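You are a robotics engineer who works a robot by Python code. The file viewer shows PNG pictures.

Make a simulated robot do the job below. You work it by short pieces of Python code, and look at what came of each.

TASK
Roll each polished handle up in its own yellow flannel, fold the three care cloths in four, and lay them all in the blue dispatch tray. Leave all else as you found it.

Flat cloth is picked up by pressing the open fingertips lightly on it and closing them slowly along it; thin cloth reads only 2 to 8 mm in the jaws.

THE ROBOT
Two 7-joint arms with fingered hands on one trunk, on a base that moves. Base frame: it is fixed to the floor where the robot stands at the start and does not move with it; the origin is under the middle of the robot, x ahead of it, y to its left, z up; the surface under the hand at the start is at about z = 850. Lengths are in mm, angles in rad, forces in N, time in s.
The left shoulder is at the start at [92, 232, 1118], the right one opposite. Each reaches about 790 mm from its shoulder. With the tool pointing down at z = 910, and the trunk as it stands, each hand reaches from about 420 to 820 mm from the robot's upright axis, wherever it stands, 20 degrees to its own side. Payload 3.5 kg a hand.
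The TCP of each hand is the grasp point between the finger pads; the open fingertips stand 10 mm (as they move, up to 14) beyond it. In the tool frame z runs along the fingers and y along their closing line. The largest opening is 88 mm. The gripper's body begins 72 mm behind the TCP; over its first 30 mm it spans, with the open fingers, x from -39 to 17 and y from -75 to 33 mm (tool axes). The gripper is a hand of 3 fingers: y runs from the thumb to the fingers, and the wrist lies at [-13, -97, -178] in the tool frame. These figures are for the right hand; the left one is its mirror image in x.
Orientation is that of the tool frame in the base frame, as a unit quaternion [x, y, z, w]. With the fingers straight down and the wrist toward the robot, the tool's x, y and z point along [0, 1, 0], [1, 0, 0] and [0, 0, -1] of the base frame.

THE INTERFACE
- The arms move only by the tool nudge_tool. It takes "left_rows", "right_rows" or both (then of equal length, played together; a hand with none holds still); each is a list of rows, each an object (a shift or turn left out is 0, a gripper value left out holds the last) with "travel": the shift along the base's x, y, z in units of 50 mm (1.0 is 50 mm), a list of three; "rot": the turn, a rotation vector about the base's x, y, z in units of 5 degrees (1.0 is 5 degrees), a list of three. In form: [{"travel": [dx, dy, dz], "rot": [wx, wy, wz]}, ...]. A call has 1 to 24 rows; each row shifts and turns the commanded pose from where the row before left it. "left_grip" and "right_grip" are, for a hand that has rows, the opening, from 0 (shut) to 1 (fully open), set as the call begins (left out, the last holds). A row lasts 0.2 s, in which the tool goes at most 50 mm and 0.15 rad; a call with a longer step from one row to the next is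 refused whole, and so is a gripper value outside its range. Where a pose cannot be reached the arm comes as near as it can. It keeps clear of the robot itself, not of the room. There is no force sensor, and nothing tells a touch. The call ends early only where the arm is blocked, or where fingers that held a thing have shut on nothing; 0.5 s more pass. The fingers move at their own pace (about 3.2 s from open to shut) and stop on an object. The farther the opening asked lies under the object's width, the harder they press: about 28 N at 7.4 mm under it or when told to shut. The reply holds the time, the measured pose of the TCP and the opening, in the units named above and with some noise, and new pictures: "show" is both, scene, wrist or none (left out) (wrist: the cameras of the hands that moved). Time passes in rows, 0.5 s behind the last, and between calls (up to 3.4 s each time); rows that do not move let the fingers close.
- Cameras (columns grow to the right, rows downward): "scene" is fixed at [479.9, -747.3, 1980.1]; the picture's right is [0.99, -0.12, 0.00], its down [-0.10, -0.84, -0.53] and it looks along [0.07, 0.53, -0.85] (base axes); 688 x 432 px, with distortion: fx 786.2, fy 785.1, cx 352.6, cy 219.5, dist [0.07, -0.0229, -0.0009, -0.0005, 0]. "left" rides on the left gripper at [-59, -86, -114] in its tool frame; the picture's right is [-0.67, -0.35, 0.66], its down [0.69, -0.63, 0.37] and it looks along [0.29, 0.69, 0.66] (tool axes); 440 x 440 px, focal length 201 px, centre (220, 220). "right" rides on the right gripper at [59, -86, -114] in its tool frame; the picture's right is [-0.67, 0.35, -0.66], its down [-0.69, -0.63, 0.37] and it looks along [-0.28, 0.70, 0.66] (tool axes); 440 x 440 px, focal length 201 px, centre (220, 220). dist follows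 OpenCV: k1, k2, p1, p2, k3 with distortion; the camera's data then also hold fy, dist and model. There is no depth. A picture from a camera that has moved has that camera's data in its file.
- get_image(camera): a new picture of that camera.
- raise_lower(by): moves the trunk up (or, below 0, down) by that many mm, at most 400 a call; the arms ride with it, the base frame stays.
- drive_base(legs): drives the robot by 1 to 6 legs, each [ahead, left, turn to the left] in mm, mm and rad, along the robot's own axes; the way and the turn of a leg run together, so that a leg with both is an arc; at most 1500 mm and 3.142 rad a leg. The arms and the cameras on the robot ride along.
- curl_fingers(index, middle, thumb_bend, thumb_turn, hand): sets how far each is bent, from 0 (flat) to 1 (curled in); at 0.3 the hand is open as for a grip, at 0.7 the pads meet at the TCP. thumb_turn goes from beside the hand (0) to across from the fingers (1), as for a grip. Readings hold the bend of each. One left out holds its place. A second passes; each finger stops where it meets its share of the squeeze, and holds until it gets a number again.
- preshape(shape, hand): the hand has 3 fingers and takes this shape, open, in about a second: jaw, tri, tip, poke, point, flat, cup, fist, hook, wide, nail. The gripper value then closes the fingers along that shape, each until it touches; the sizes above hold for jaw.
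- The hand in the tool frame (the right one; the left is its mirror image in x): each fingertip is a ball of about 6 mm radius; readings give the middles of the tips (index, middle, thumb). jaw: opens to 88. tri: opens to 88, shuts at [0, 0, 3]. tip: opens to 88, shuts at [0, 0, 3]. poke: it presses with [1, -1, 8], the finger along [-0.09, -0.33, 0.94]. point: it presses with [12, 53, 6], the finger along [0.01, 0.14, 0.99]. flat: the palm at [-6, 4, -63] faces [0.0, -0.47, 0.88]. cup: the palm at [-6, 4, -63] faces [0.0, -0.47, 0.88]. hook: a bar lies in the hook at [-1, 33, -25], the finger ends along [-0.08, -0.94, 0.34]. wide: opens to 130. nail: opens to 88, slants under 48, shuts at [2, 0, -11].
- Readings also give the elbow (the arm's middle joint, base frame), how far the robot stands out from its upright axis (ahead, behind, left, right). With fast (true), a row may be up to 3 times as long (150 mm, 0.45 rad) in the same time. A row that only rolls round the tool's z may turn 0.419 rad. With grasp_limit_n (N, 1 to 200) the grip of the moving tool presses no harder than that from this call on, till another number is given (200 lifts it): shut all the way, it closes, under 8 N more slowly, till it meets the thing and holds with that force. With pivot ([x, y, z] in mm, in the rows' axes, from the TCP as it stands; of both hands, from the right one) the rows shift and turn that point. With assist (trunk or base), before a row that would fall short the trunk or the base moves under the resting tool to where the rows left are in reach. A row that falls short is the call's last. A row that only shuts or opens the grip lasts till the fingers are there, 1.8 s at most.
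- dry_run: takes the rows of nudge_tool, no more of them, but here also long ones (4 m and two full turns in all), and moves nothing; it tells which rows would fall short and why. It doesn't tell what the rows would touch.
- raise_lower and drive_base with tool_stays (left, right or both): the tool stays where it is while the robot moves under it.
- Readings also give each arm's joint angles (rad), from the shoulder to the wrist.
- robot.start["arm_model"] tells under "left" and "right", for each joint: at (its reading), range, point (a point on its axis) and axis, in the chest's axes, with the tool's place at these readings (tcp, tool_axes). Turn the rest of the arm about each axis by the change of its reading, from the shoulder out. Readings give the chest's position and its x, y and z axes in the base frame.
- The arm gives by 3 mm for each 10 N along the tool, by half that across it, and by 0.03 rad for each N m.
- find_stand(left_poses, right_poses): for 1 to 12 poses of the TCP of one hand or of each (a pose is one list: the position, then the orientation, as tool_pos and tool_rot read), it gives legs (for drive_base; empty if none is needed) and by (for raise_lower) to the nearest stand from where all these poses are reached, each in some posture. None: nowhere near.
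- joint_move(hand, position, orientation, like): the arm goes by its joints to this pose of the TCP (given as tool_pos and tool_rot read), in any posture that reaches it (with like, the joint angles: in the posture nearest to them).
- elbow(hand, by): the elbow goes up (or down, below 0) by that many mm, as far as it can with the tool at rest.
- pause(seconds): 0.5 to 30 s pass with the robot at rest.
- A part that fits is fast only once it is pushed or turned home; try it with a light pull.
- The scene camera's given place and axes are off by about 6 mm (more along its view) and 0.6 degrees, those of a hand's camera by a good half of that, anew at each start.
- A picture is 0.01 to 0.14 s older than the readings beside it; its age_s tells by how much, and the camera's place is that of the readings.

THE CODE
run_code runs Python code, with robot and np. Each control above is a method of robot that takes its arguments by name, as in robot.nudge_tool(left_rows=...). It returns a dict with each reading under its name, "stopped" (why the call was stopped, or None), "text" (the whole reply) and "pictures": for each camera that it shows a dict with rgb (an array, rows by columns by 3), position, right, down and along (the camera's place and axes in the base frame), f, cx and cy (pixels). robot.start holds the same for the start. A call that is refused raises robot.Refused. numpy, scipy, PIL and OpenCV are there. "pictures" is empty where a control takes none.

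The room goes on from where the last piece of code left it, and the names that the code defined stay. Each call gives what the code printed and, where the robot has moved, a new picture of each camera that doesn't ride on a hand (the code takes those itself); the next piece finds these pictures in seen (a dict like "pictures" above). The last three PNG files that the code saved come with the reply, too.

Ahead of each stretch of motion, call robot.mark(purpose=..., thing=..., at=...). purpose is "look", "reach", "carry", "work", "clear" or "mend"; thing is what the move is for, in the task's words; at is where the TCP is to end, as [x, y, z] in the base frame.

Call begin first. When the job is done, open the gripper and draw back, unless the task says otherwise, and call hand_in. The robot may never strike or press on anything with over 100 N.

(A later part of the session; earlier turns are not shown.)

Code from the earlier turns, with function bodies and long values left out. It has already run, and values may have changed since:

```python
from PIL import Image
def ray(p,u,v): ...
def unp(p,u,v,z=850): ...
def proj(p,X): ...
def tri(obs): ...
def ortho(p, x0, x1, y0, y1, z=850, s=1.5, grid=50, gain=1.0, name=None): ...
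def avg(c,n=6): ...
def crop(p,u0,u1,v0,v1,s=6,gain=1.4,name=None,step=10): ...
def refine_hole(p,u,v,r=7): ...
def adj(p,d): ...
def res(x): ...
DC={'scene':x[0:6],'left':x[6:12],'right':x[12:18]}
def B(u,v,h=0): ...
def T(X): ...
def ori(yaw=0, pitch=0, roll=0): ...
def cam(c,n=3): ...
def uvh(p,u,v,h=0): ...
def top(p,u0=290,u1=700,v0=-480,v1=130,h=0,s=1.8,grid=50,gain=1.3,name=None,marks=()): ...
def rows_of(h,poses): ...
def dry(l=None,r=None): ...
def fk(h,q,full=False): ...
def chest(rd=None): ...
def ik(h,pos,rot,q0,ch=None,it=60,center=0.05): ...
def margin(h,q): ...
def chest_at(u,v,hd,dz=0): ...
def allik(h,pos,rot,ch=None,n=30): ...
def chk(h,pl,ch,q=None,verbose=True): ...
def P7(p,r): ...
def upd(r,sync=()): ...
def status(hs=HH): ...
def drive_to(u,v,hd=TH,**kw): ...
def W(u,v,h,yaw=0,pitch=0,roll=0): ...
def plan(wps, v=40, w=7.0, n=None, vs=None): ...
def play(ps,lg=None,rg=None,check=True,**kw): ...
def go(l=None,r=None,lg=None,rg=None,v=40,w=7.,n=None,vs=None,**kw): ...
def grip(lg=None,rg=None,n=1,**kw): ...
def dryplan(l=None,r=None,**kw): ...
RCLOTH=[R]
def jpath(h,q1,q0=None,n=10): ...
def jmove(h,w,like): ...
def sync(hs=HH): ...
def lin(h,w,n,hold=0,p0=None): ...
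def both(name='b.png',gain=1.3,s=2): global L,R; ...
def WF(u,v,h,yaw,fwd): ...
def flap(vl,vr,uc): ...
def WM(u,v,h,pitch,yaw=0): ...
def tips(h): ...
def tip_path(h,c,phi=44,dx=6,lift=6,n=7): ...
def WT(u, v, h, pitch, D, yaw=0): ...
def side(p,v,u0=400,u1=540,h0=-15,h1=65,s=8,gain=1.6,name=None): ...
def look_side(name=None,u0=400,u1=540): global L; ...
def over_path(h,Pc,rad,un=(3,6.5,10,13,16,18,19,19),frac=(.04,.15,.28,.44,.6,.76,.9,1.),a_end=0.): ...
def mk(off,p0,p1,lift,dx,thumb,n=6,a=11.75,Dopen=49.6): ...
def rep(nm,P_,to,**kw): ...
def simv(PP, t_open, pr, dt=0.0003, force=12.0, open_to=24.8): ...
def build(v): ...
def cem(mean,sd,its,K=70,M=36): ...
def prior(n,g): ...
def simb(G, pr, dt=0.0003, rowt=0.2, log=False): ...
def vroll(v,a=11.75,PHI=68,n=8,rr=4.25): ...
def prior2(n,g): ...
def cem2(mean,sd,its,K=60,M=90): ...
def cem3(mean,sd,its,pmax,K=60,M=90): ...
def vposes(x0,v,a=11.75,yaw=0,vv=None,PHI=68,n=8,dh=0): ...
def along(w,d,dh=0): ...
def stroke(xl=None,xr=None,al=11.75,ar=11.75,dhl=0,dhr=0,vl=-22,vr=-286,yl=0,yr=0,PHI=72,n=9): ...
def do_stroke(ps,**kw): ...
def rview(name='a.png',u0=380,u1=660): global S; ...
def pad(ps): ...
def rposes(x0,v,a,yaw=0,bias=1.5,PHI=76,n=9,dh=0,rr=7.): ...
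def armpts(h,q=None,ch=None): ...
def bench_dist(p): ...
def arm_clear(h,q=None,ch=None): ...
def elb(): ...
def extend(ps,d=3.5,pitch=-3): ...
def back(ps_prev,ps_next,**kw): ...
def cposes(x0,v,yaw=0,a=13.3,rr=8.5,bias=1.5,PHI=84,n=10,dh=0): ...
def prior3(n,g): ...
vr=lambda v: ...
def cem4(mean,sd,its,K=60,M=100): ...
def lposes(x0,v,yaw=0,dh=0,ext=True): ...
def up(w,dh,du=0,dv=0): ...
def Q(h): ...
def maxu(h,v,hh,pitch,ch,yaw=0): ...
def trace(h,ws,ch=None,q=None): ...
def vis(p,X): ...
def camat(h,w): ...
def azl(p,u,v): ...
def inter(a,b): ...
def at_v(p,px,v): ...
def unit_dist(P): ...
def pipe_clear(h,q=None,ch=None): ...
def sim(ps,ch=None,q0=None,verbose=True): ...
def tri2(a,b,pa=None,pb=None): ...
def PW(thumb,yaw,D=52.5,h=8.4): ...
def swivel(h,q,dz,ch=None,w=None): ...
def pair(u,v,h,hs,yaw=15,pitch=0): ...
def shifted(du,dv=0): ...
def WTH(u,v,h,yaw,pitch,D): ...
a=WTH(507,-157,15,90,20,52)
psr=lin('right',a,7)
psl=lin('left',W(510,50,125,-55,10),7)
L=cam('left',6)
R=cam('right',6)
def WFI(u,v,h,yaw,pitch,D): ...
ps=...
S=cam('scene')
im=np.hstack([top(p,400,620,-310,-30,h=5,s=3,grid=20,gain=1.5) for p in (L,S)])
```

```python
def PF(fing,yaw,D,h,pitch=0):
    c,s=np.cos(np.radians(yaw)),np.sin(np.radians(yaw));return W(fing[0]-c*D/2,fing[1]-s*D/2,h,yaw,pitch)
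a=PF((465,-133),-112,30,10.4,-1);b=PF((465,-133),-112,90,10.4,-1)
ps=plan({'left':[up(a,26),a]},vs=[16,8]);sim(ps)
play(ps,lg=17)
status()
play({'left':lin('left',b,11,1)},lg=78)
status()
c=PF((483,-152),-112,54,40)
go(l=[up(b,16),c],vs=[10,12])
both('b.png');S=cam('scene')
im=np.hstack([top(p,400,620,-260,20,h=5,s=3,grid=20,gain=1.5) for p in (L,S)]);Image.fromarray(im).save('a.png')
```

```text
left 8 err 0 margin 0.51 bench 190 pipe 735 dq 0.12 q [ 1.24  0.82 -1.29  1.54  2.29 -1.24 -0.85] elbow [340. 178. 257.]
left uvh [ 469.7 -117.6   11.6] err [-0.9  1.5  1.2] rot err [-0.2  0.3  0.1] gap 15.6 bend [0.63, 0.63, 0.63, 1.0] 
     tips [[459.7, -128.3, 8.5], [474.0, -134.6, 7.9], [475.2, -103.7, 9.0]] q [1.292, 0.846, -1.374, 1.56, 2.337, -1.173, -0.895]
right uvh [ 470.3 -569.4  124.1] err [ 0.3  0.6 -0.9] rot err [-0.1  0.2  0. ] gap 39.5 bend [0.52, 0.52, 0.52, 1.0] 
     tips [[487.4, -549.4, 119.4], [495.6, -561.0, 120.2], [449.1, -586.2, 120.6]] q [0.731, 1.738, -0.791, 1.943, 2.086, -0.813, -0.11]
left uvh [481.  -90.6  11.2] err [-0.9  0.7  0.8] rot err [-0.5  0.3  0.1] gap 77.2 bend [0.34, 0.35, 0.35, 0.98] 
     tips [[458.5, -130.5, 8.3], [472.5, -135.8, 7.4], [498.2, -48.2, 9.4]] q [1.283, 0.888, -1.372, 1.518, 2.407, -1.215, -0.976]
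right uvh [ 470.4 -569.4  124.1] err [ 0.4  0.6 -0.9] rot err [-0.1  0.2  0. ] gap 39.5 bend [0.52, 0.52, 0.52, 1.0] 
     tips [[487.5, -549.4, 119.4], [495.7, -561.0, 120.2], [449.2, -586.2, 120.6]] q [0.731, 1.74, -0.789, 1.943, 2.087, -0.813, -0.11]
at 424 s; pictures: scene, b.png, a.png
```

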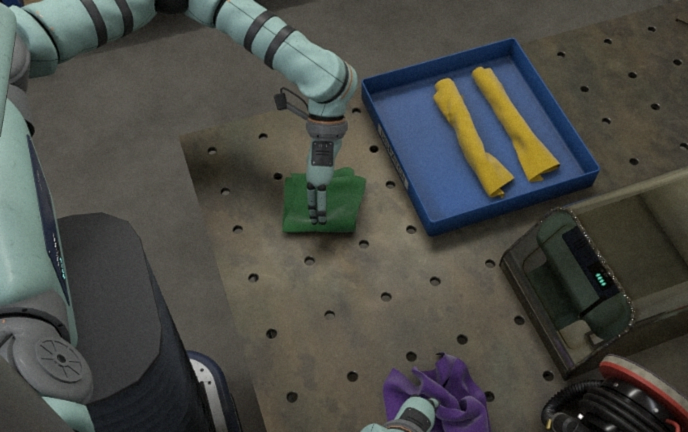

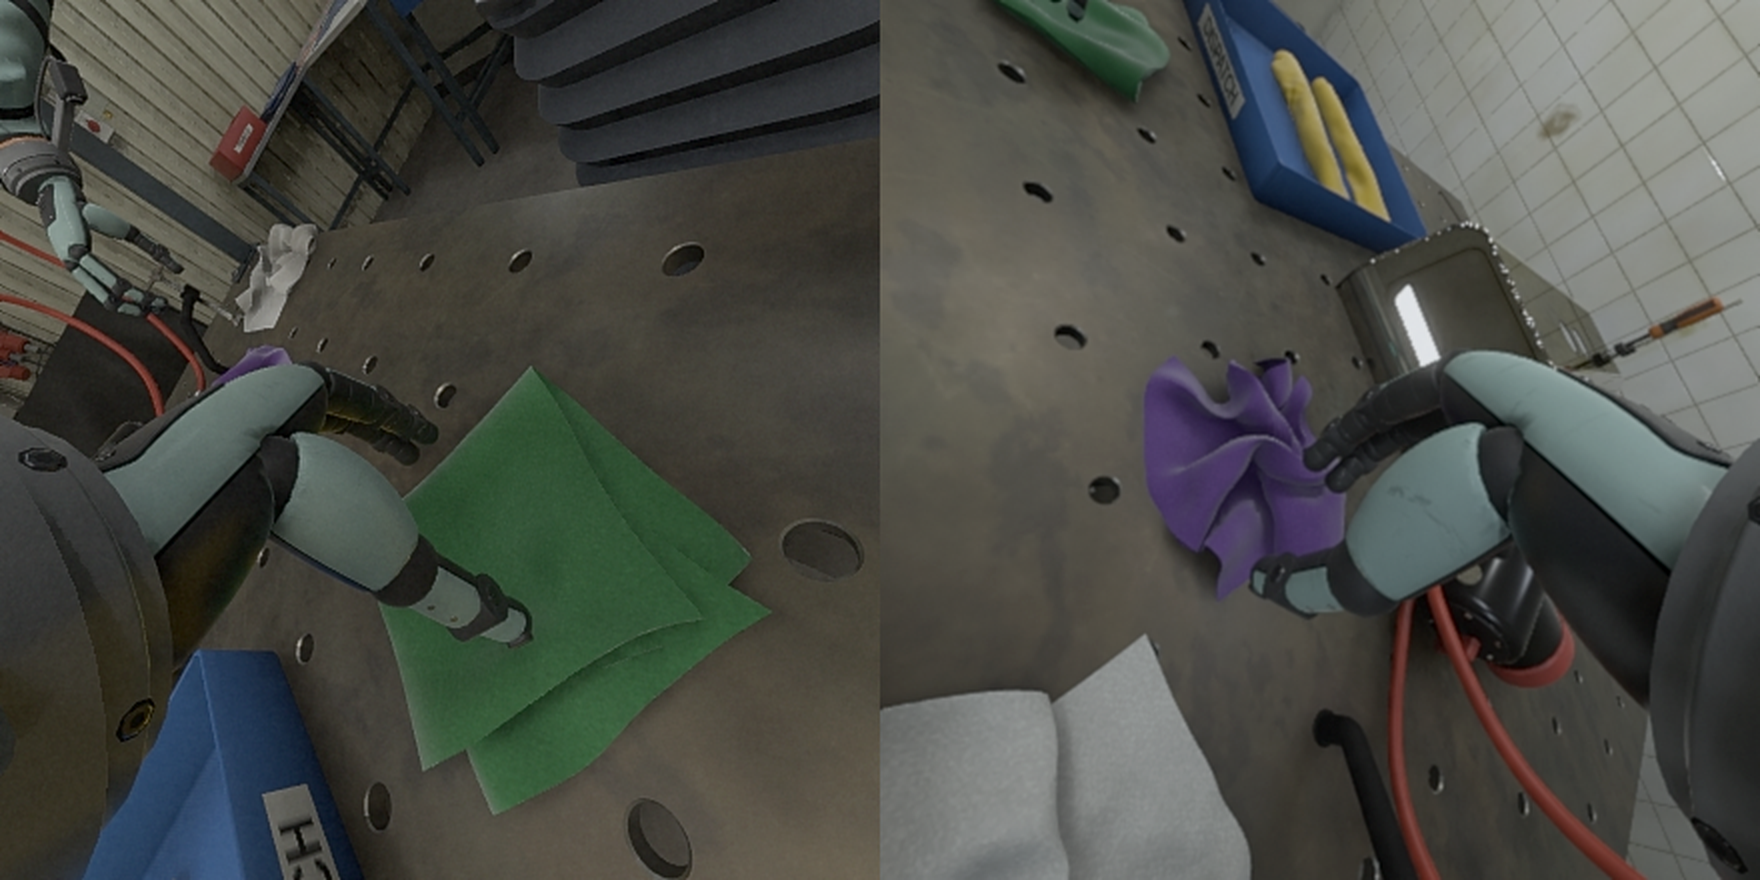

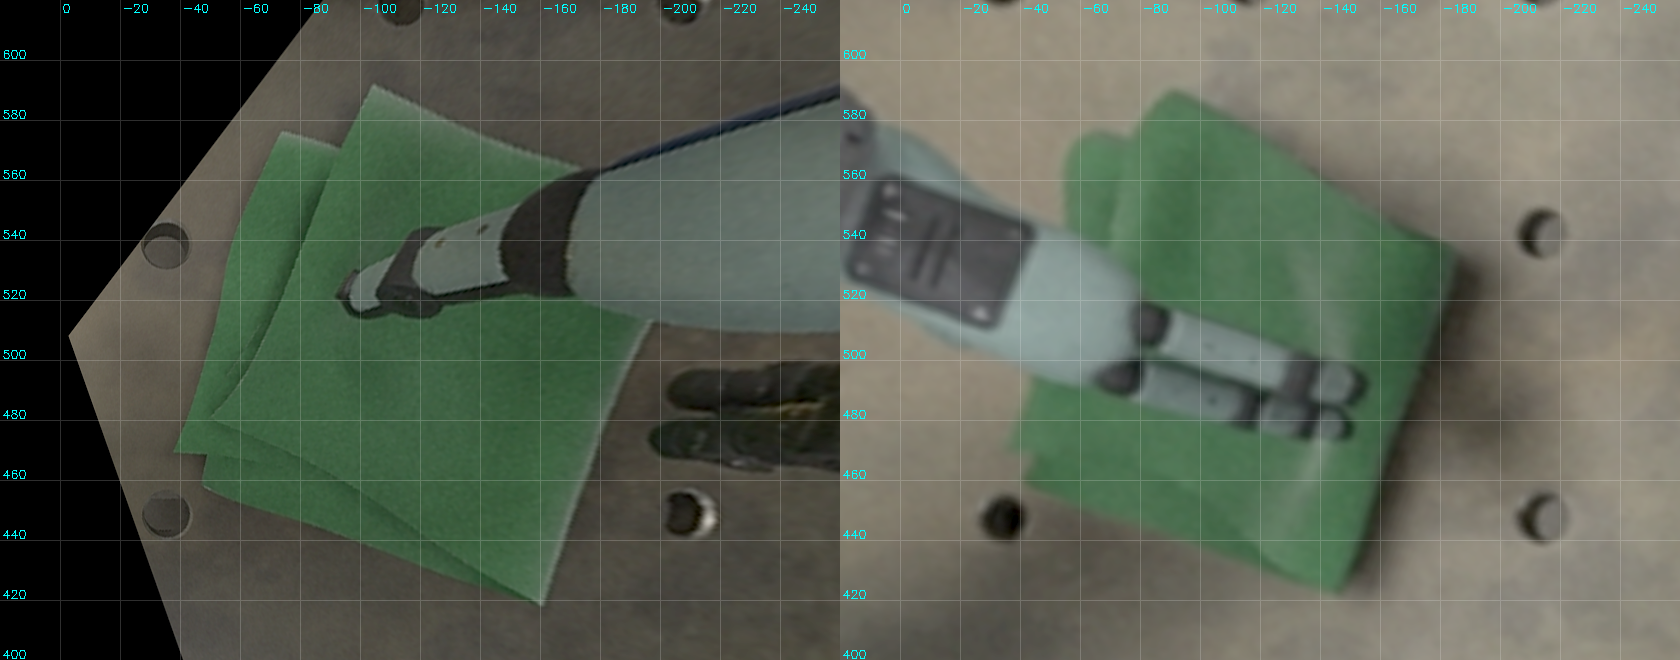

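```python
a=PF((474.7,-180),-108,38,9.2,-2)
robot.mark(purpose='reach',thing='folded green care cloth, at its spine',at=a[0].tolist())
ps=plan({'left':[up(a,24),a]},vs=[9,6],n=10)
play(ps,lg=25)
status()
e=along(a,-12)
play({'left':lin('left',e,5,2)},lg=0,grasp_limit_n=20)
robot.mark(purpose='carry',thing='folded green care cloth to the blue dispatch tray',at=B(754,24,20).tolist())
go(l=[up(e,14,1,3),W(500,-115,85,-100,0)],vs=[7,18])
status();both('b.png');S=cam('scene');crop(S,240,440,100,260,s=5,name='a.png',step=20)
```

```text
left uvh [ 479.8 -160.6    9.9] err [-0.7  1.3  0.7] rot err [-0.3  0.1  0. ] gap 26.4 bend [0.59, 0.58, 0.58, 1.0] 
     tips [[470.1, -176.7, 5.9], [482.0, -181.5, 5.9], [485.4, -142.2, 8.9]] q [1.353, 0.738, -1.422, 1.503, 2.274, -1.084, -0.794]
right uvh [ 470.3 -569.5  124.3] err [ 0.3  0.5 -0.7] rot err [-0.3  0.2  0. ] gap 39.5 bend [0.52, 0.52, 0.52, 1.0] 
     tips [[487.4, -549.5, 119.5], [495.6, -561.1, 120.4], [449.1, -586.3, 120.9]] q [0.73, 1.738, -0.791, 1.943, 2.084, -0.812, -0.11]
left uvh [ 499.2 -113.    84.9] err [-0.8  2.  -0.1] rot err [ 0.   0.1 -0.2] gap 0.0 bend [0.7, 0.71, 0.69, 1.0] 
     tips [[492.8, -114.2, 80.2], [506.8, -116.9, 80.7], [500.2, -102.9, 81.8]] q [1.426, 0.941, -1.368, 1.6, 2.395, -1.134, -0.705]
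right uvh [ 470.7 -569.1  124.2] err [ 0.7  0.9 -0.8] rot err [-0.1  0.2  0. ] gap 39.5 bend [0.52, 0.52, 0.52, 1.0] 
     tips [[487.8, -549.1, 119.5], [496.0, -560.8, 120.3], [449.5, -586.0, 120.7]] q [0.73, 1.737, -0.791, 1.941, 2.084, -0.812, -0.11]
at 430 s; pictures: scene, b.png, a.png
```

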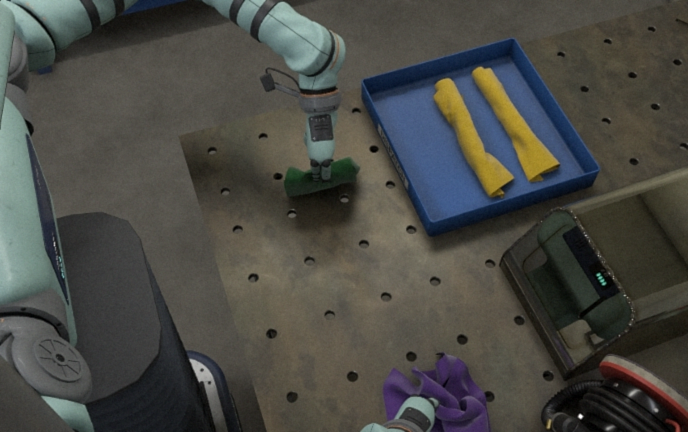

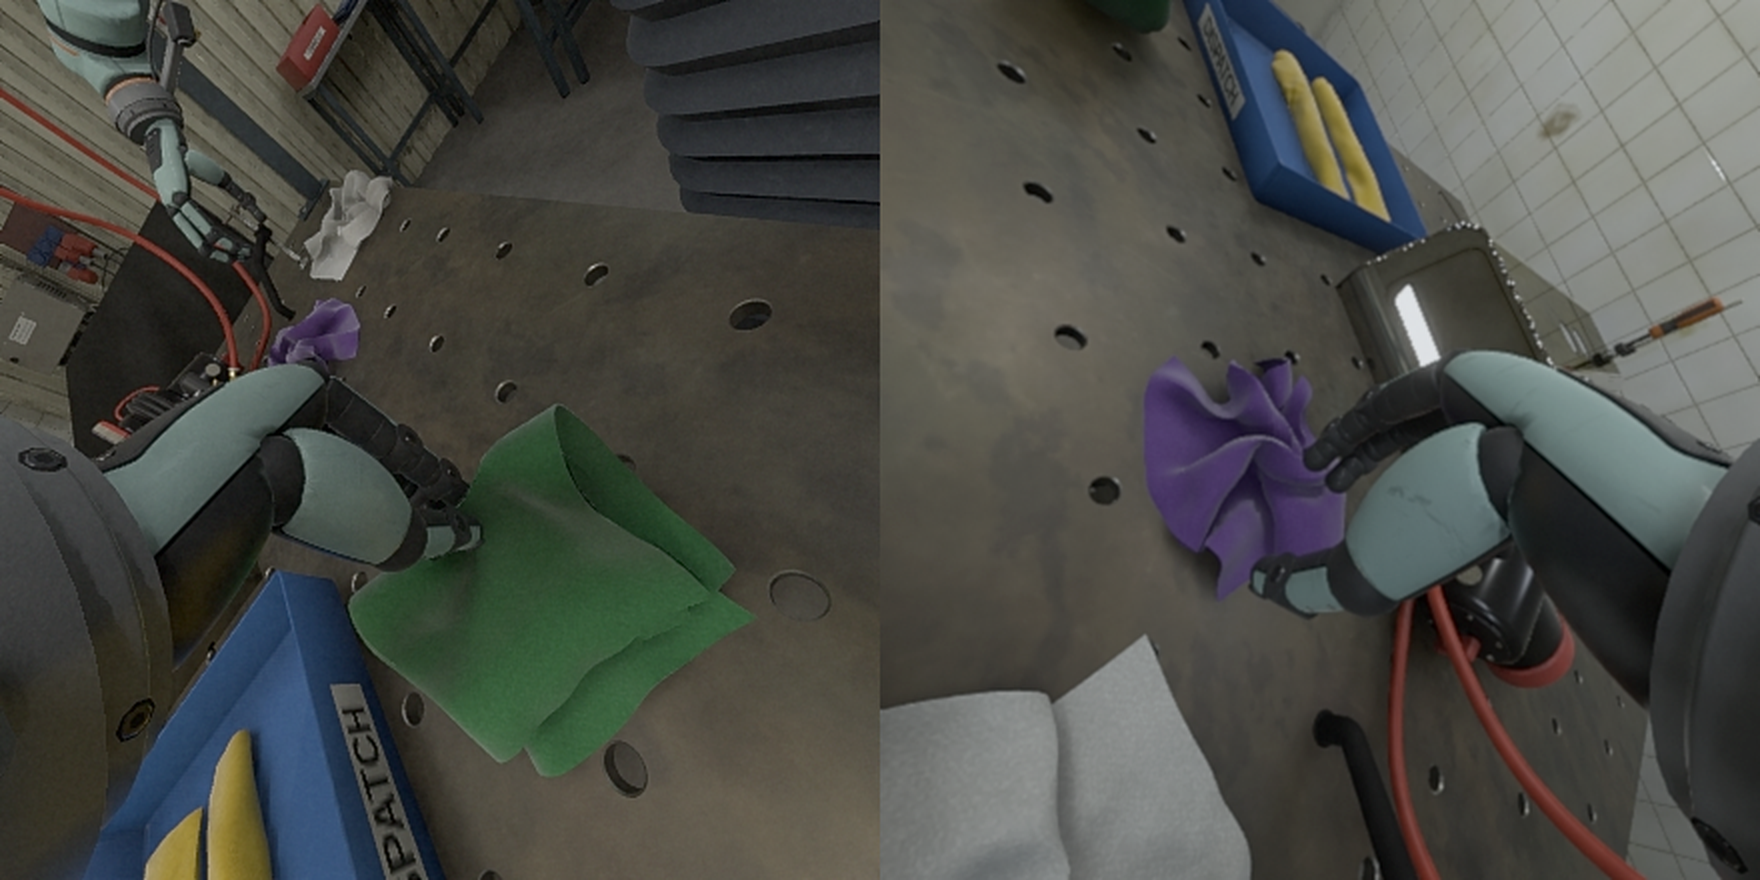

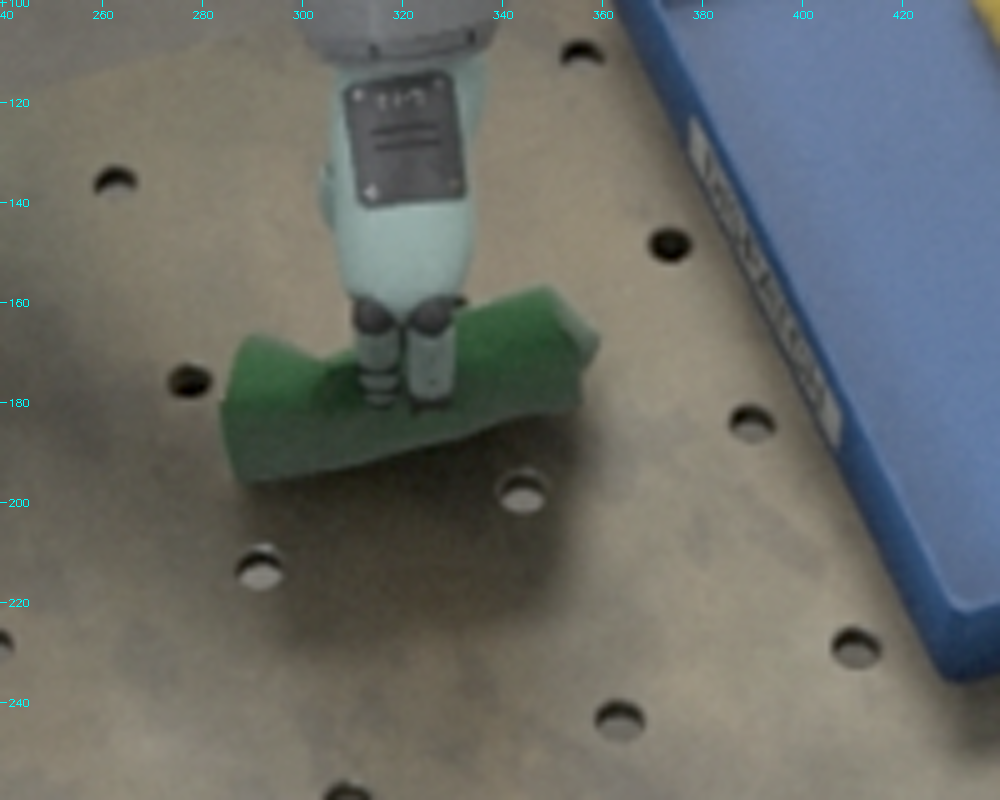

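```python
wl=[W(530,-85,165,-75,3),W(605,-10,195,-30,8),W(662,24,175,-2,10),W(666,24,128,0,12)];vs=[25,35,35,20]
wl2=[W(700,24,88,0,17),W(735,24,45,0,22),W(754,24,19,0,24)]
sim(plan({'left':wl+wl2},v=30));dryplan(l=wl+wl2)
go(l=wl,vs=vs,w=8)
status();both('b.png');S=cam('scene');crop(S,320,560,20,220,s=5,name='a.png',step=20)
```

```text
left 22 err 0 margin 0.48 bench 142 pipe 771 dq 0.21 q [ 1.28  0.71 -1.44  0.99  0.46 -0.58  1.61] elbow [352. 148. 251.]
20 rows: ['every row is in reach', 'left fingertips at the last pose, as now bent (base frame): [[734.0, 187.0, 867.0], [730.0, 200.0, 866.0], [721.0, 190.0, 862.0]]']
left uvh [665.6  25.4 128.5] err [-0.4  1.4  0.5] rot err [ 0.1 -0.  -0.2] gap 0.0 bend [0.7, 0.71, 0.69, 1.0] 
     tips [[668.5, 19.4, 125.5], [668.9, 33.6, 124.9], [656.3, 24.6, 123.4]] q [1.67, 1.087, -1.726, 1.607, 1.077, -0.869, 1.583]
right uvh [ 470.7 -569.   124.2] err [ 0.7  1.  -0.8] rot err [-0.1  0.2  0. ] gap 39.5 bend [0.52, 0.52, 0.52, 1.0] 
     tips [[487.8, -549.0, 119.5], [496.0, -560.7, 120.3], [449.5, -585.9, 120.7]] q [0.73, 1.738, -0.791, 1.943, 2.084, -0.812, -0.11]
at 435 s; pictures: scene, b.png, a.png
```

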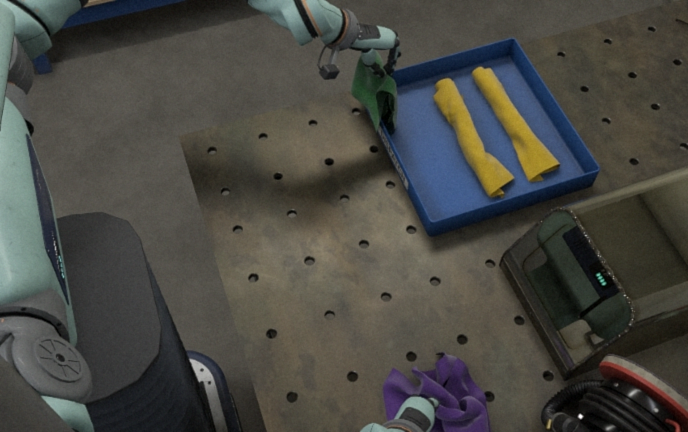

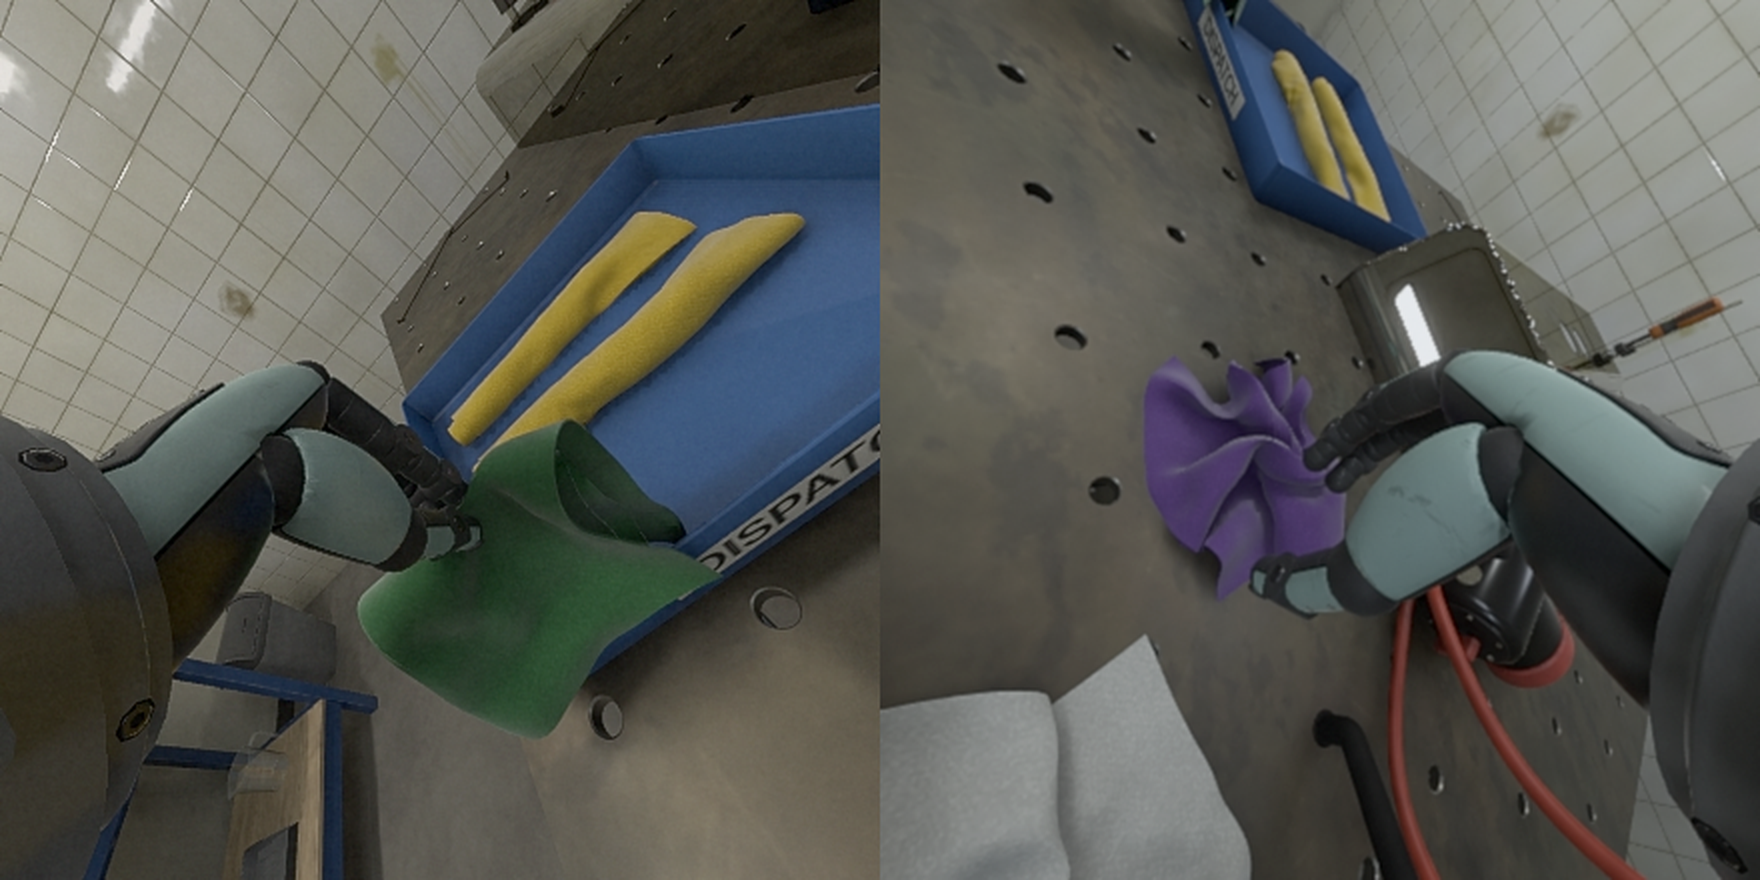

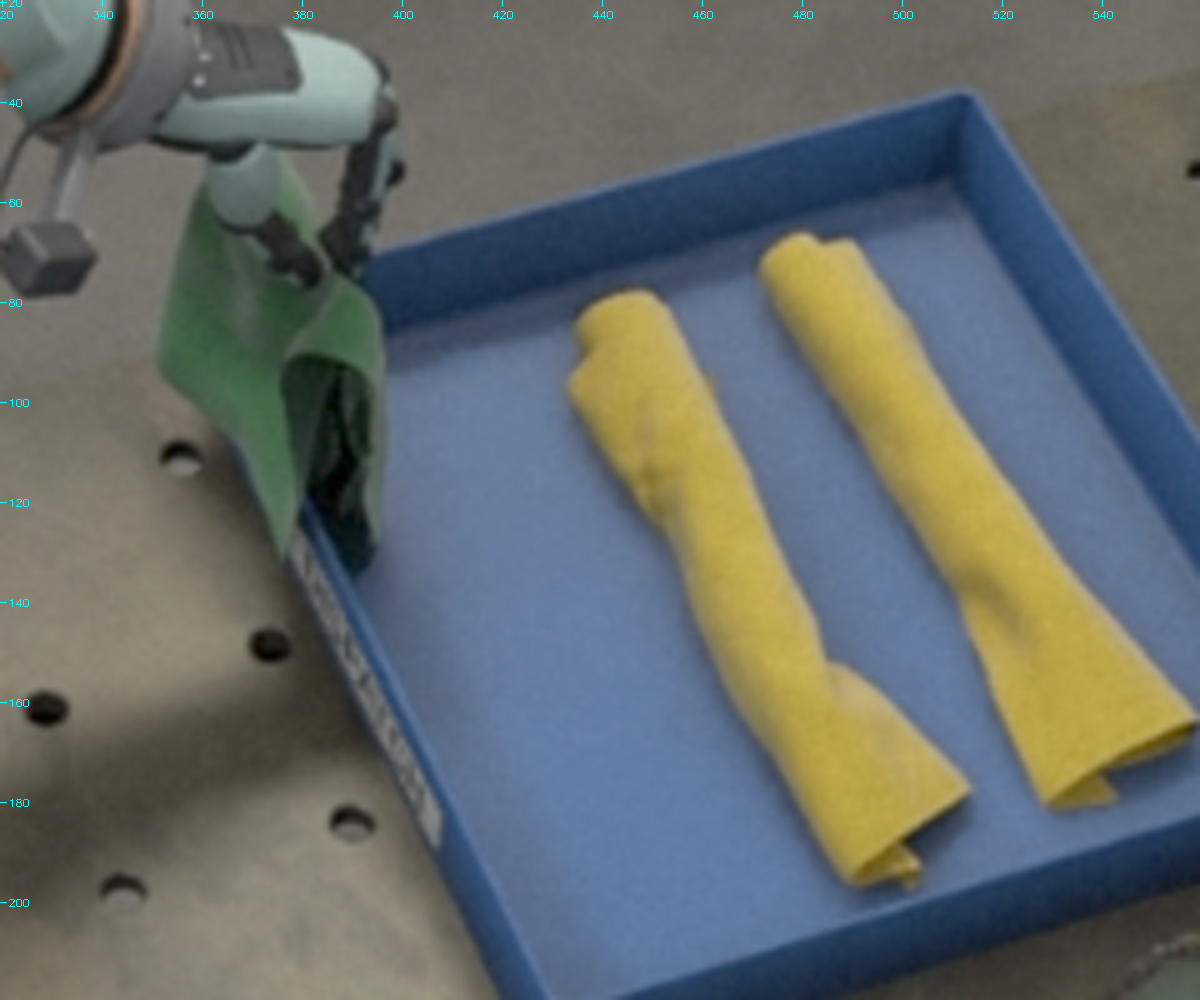

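```python
robot.mark(purpose='mend',thing='folded green care cloth: lift its edge off the tray rim',at=B(680,24,122).tolist())
r1=go(l=[W(690,22,168,0,12),W(700,22,150,0,13),W(682,22,124,0,14)],vs=[16,12,12],show='both')
S=adj(r1['pictures']['scene'],DC['scene']);crop(S,320,560,20,220,s=5,name='a.png',step=20);Image.fromarray(r1['pictures']['left']['rgb']).resize((880,880),Image.LANCZOS).save('b.png')
```

```text
at 437 s; pictures: scene, a.png, b.png
```

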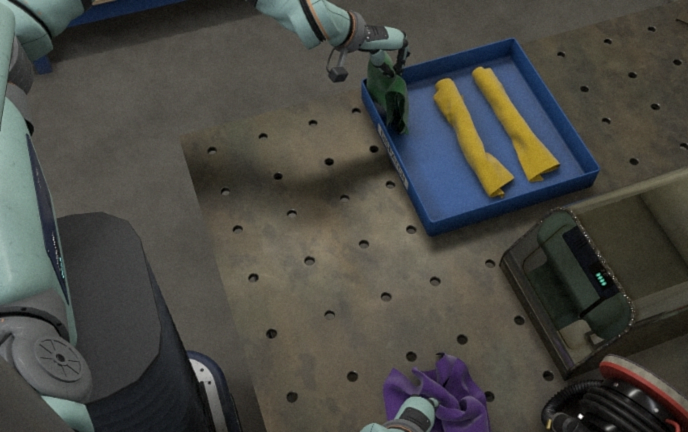

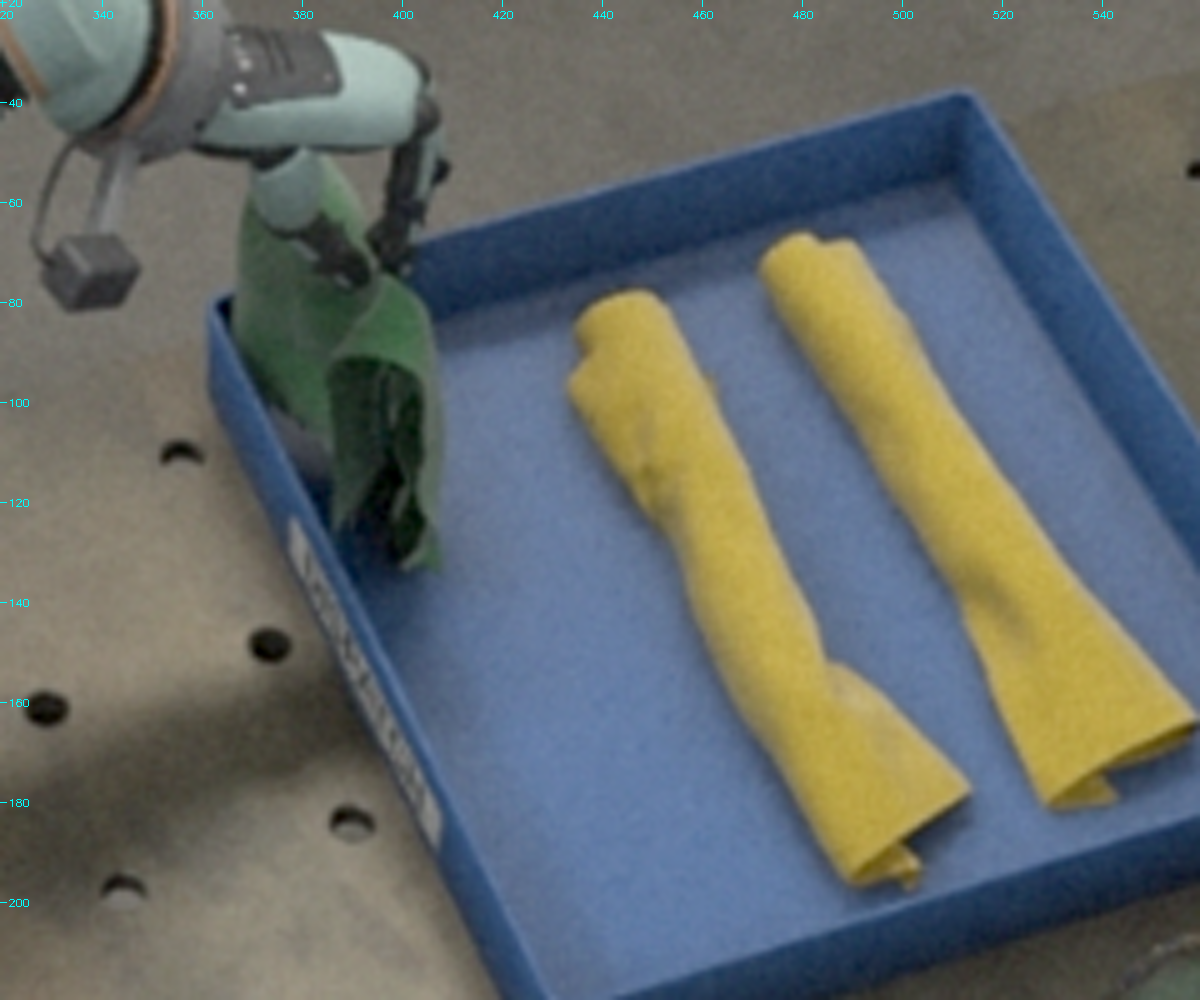

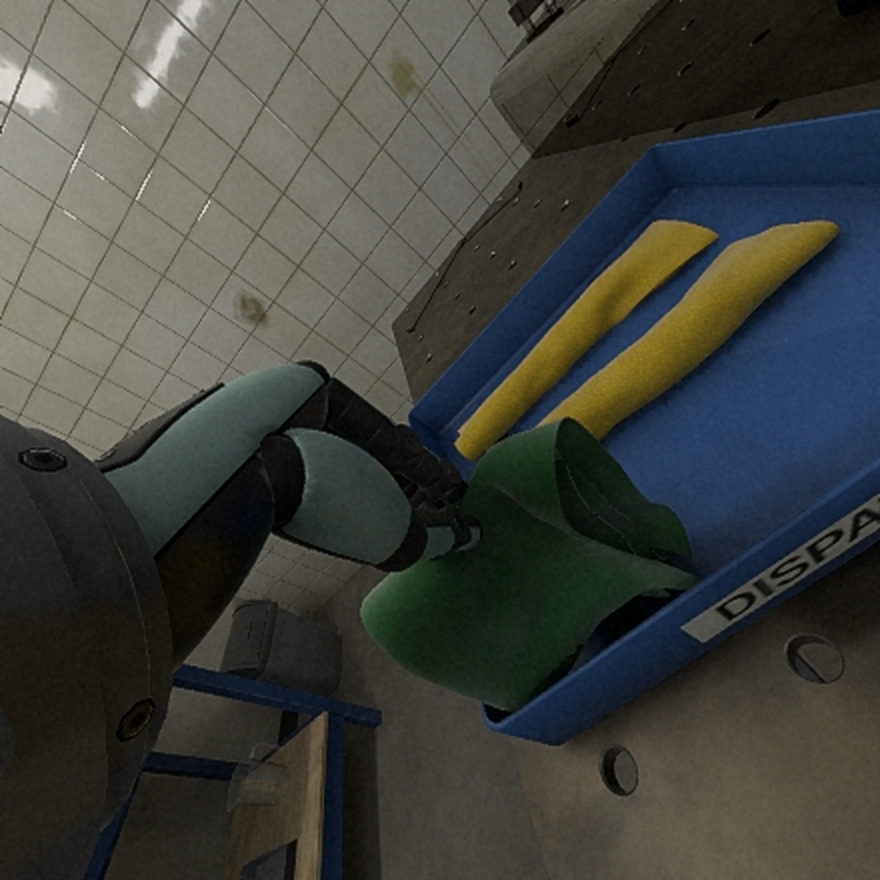

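```python
robot.mark(purpose='carry',thing='folded green care cloth onto the tray floor',at=B(764,22,21).tolist())
go(l=[W(661,22,122,0,10)],v=10)
go(l=[W(690,22,96,0,15),W(735,22,52,0,21),W(764,22,22,0,25)],vs=[14,16,12])
status();both('b.png');S=cam('scene');top(S,620,900,-260,130,h=8,s=3.2,grid=20,name='a.png')
```

```text
left uvh [762.5  22.6  23.4] err [-1.5  0.6  1.4] rot err [ 0.2 -0.2 -0.1] gap 0.0 bend [0.7, 0.71, 0.69, 1.0] 
     tips [[766.0, 16.6, 21.2], [765.2, 30.6, 20.6], [754.6, 21.9, 16.3]] q [1.34, 0.707, -1.562, 0.97, 0.428, -0.545, 1.737]
right uvh [ 470.  -569.5  124.3] err [ 0.   0.5 -0.7] rot err [-0.3  0.2  0. ] gap 39.5 bend [0.52, 0.52, 0.52, 1.0] 
     tips [[487.1, -549.5, 119.5], [495.3, -561.1, 120.4], [448.8, -586.4, 120.9]] q [0.73, 1.737, -0.791, 1.941, 2.084, -0.812, -0.11]
at 441 s; pictures: scene, b.png, a.png
```

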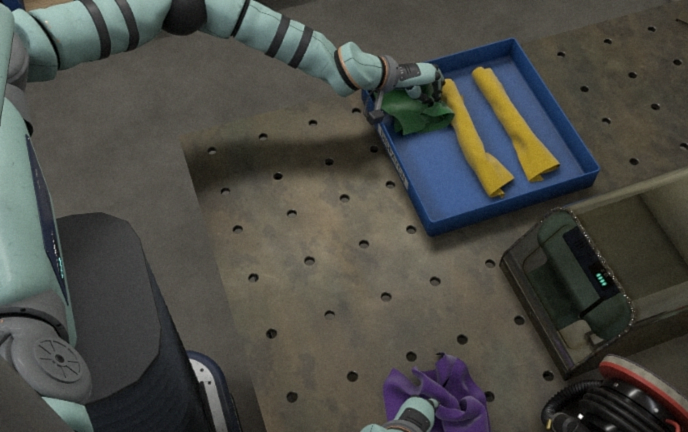

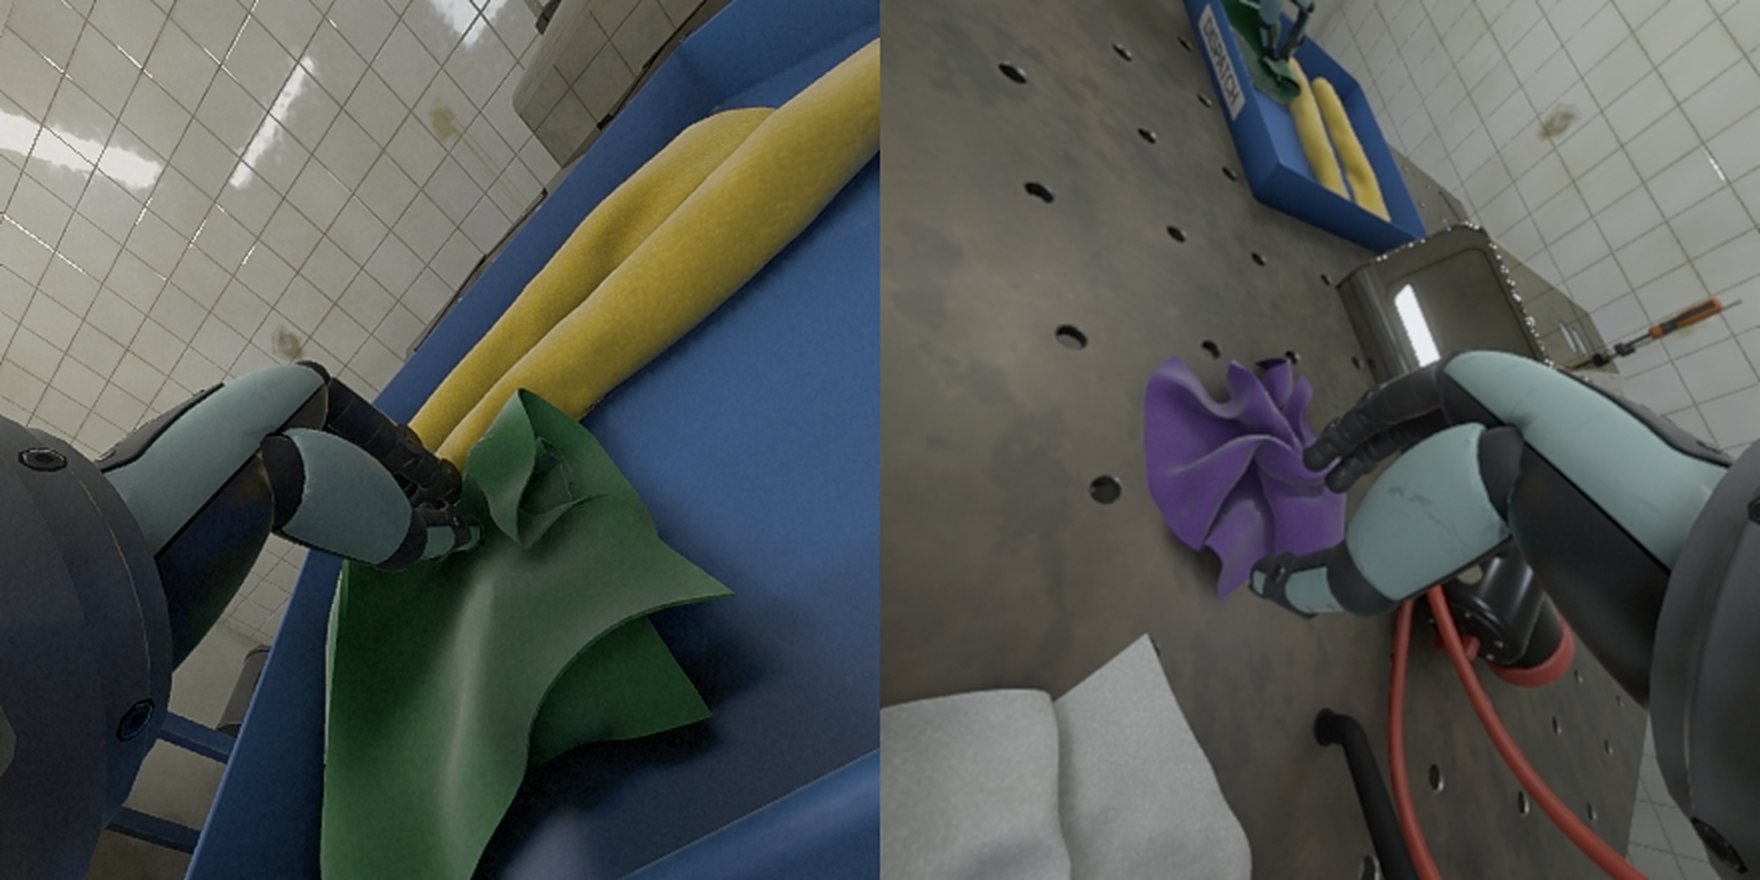

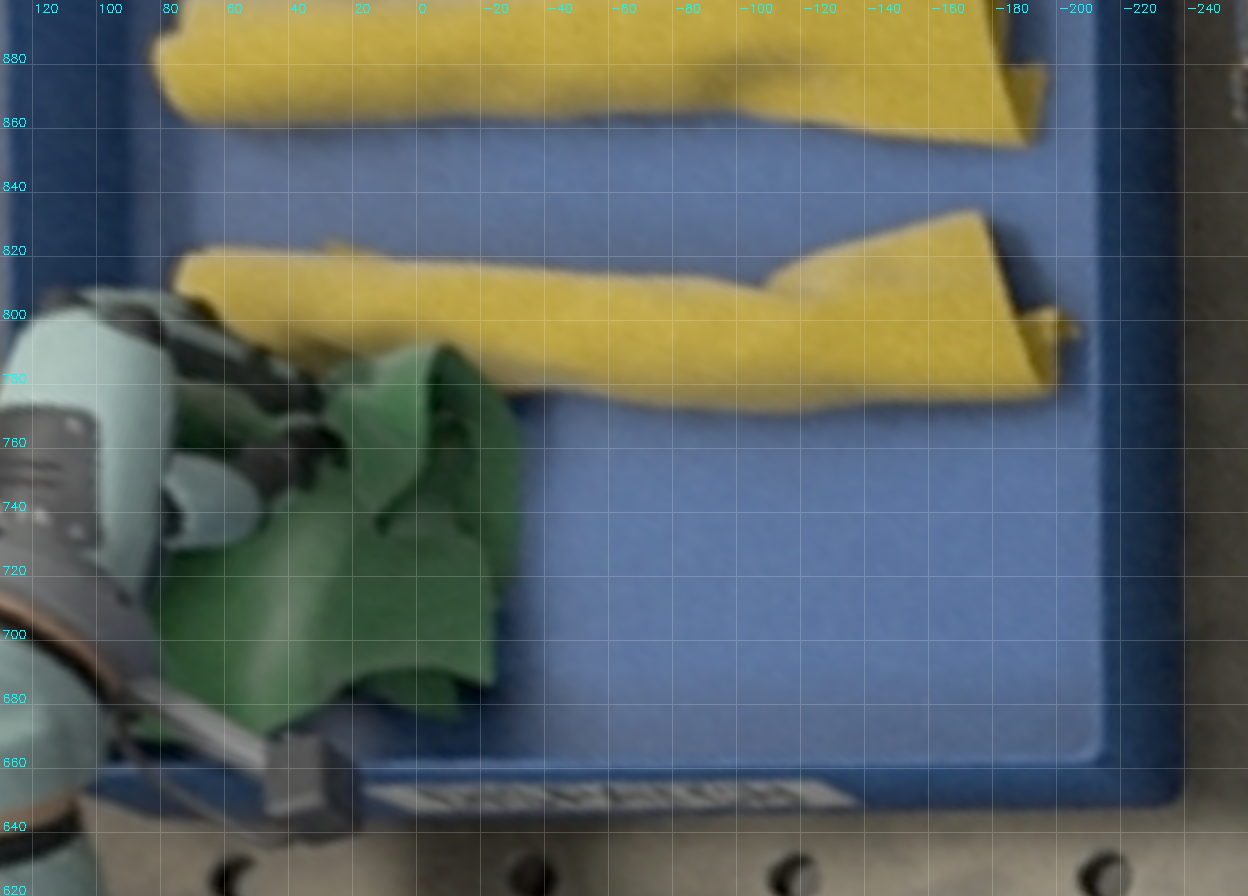

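```python
robot.mark(purpose='clear',thing='folded green care cloth',at=B(690,0,130).tolist())
play({'left':lin('left',W(755,22,27,0,23),5,1)},lg=26)
go(l=[W(748,22,60,0,22),W(690,-10,135,-15,14)],vs=[12,26])
status();both('b.png');S=cam('scene');top(S,620,900,-260,130,h=8,s=3.2,grid=20,name='a.png')
```

```text
left uvh [689.1  -9.1 135.5] err [-0.9  0.9  0.5] rot err [ 0.2 -0.2  0.2] gap 27.1 bend [0.58, 0.58, 0.58, 1.0] 
     tips [[705.3, -18.2, 137.5], [710.4, -5.6, 136.5], [670.8, -4.3, 128.7]] q [1.758, 1.007, -1.861, 1.468, 1.136, -0.518, 1.25]
right uvh [ 470.7 -569.3  124. ] err [ 0.7  0.7 -1. ] rot err [-0.1  0.2  0. ] gap 39.5 bend [0.52, 0.52, 0.52, 1.0] 
     tips [[487.8, -549.3, 119.3], [496.0, -561.0, 120.1], [449.4, -586.2, 120.5]] q [0.73, 1.738, -0.791, 1.943, 2.086, -0.812, -0.11]
at 444 s; pictures: scene, b.png, a.png
```

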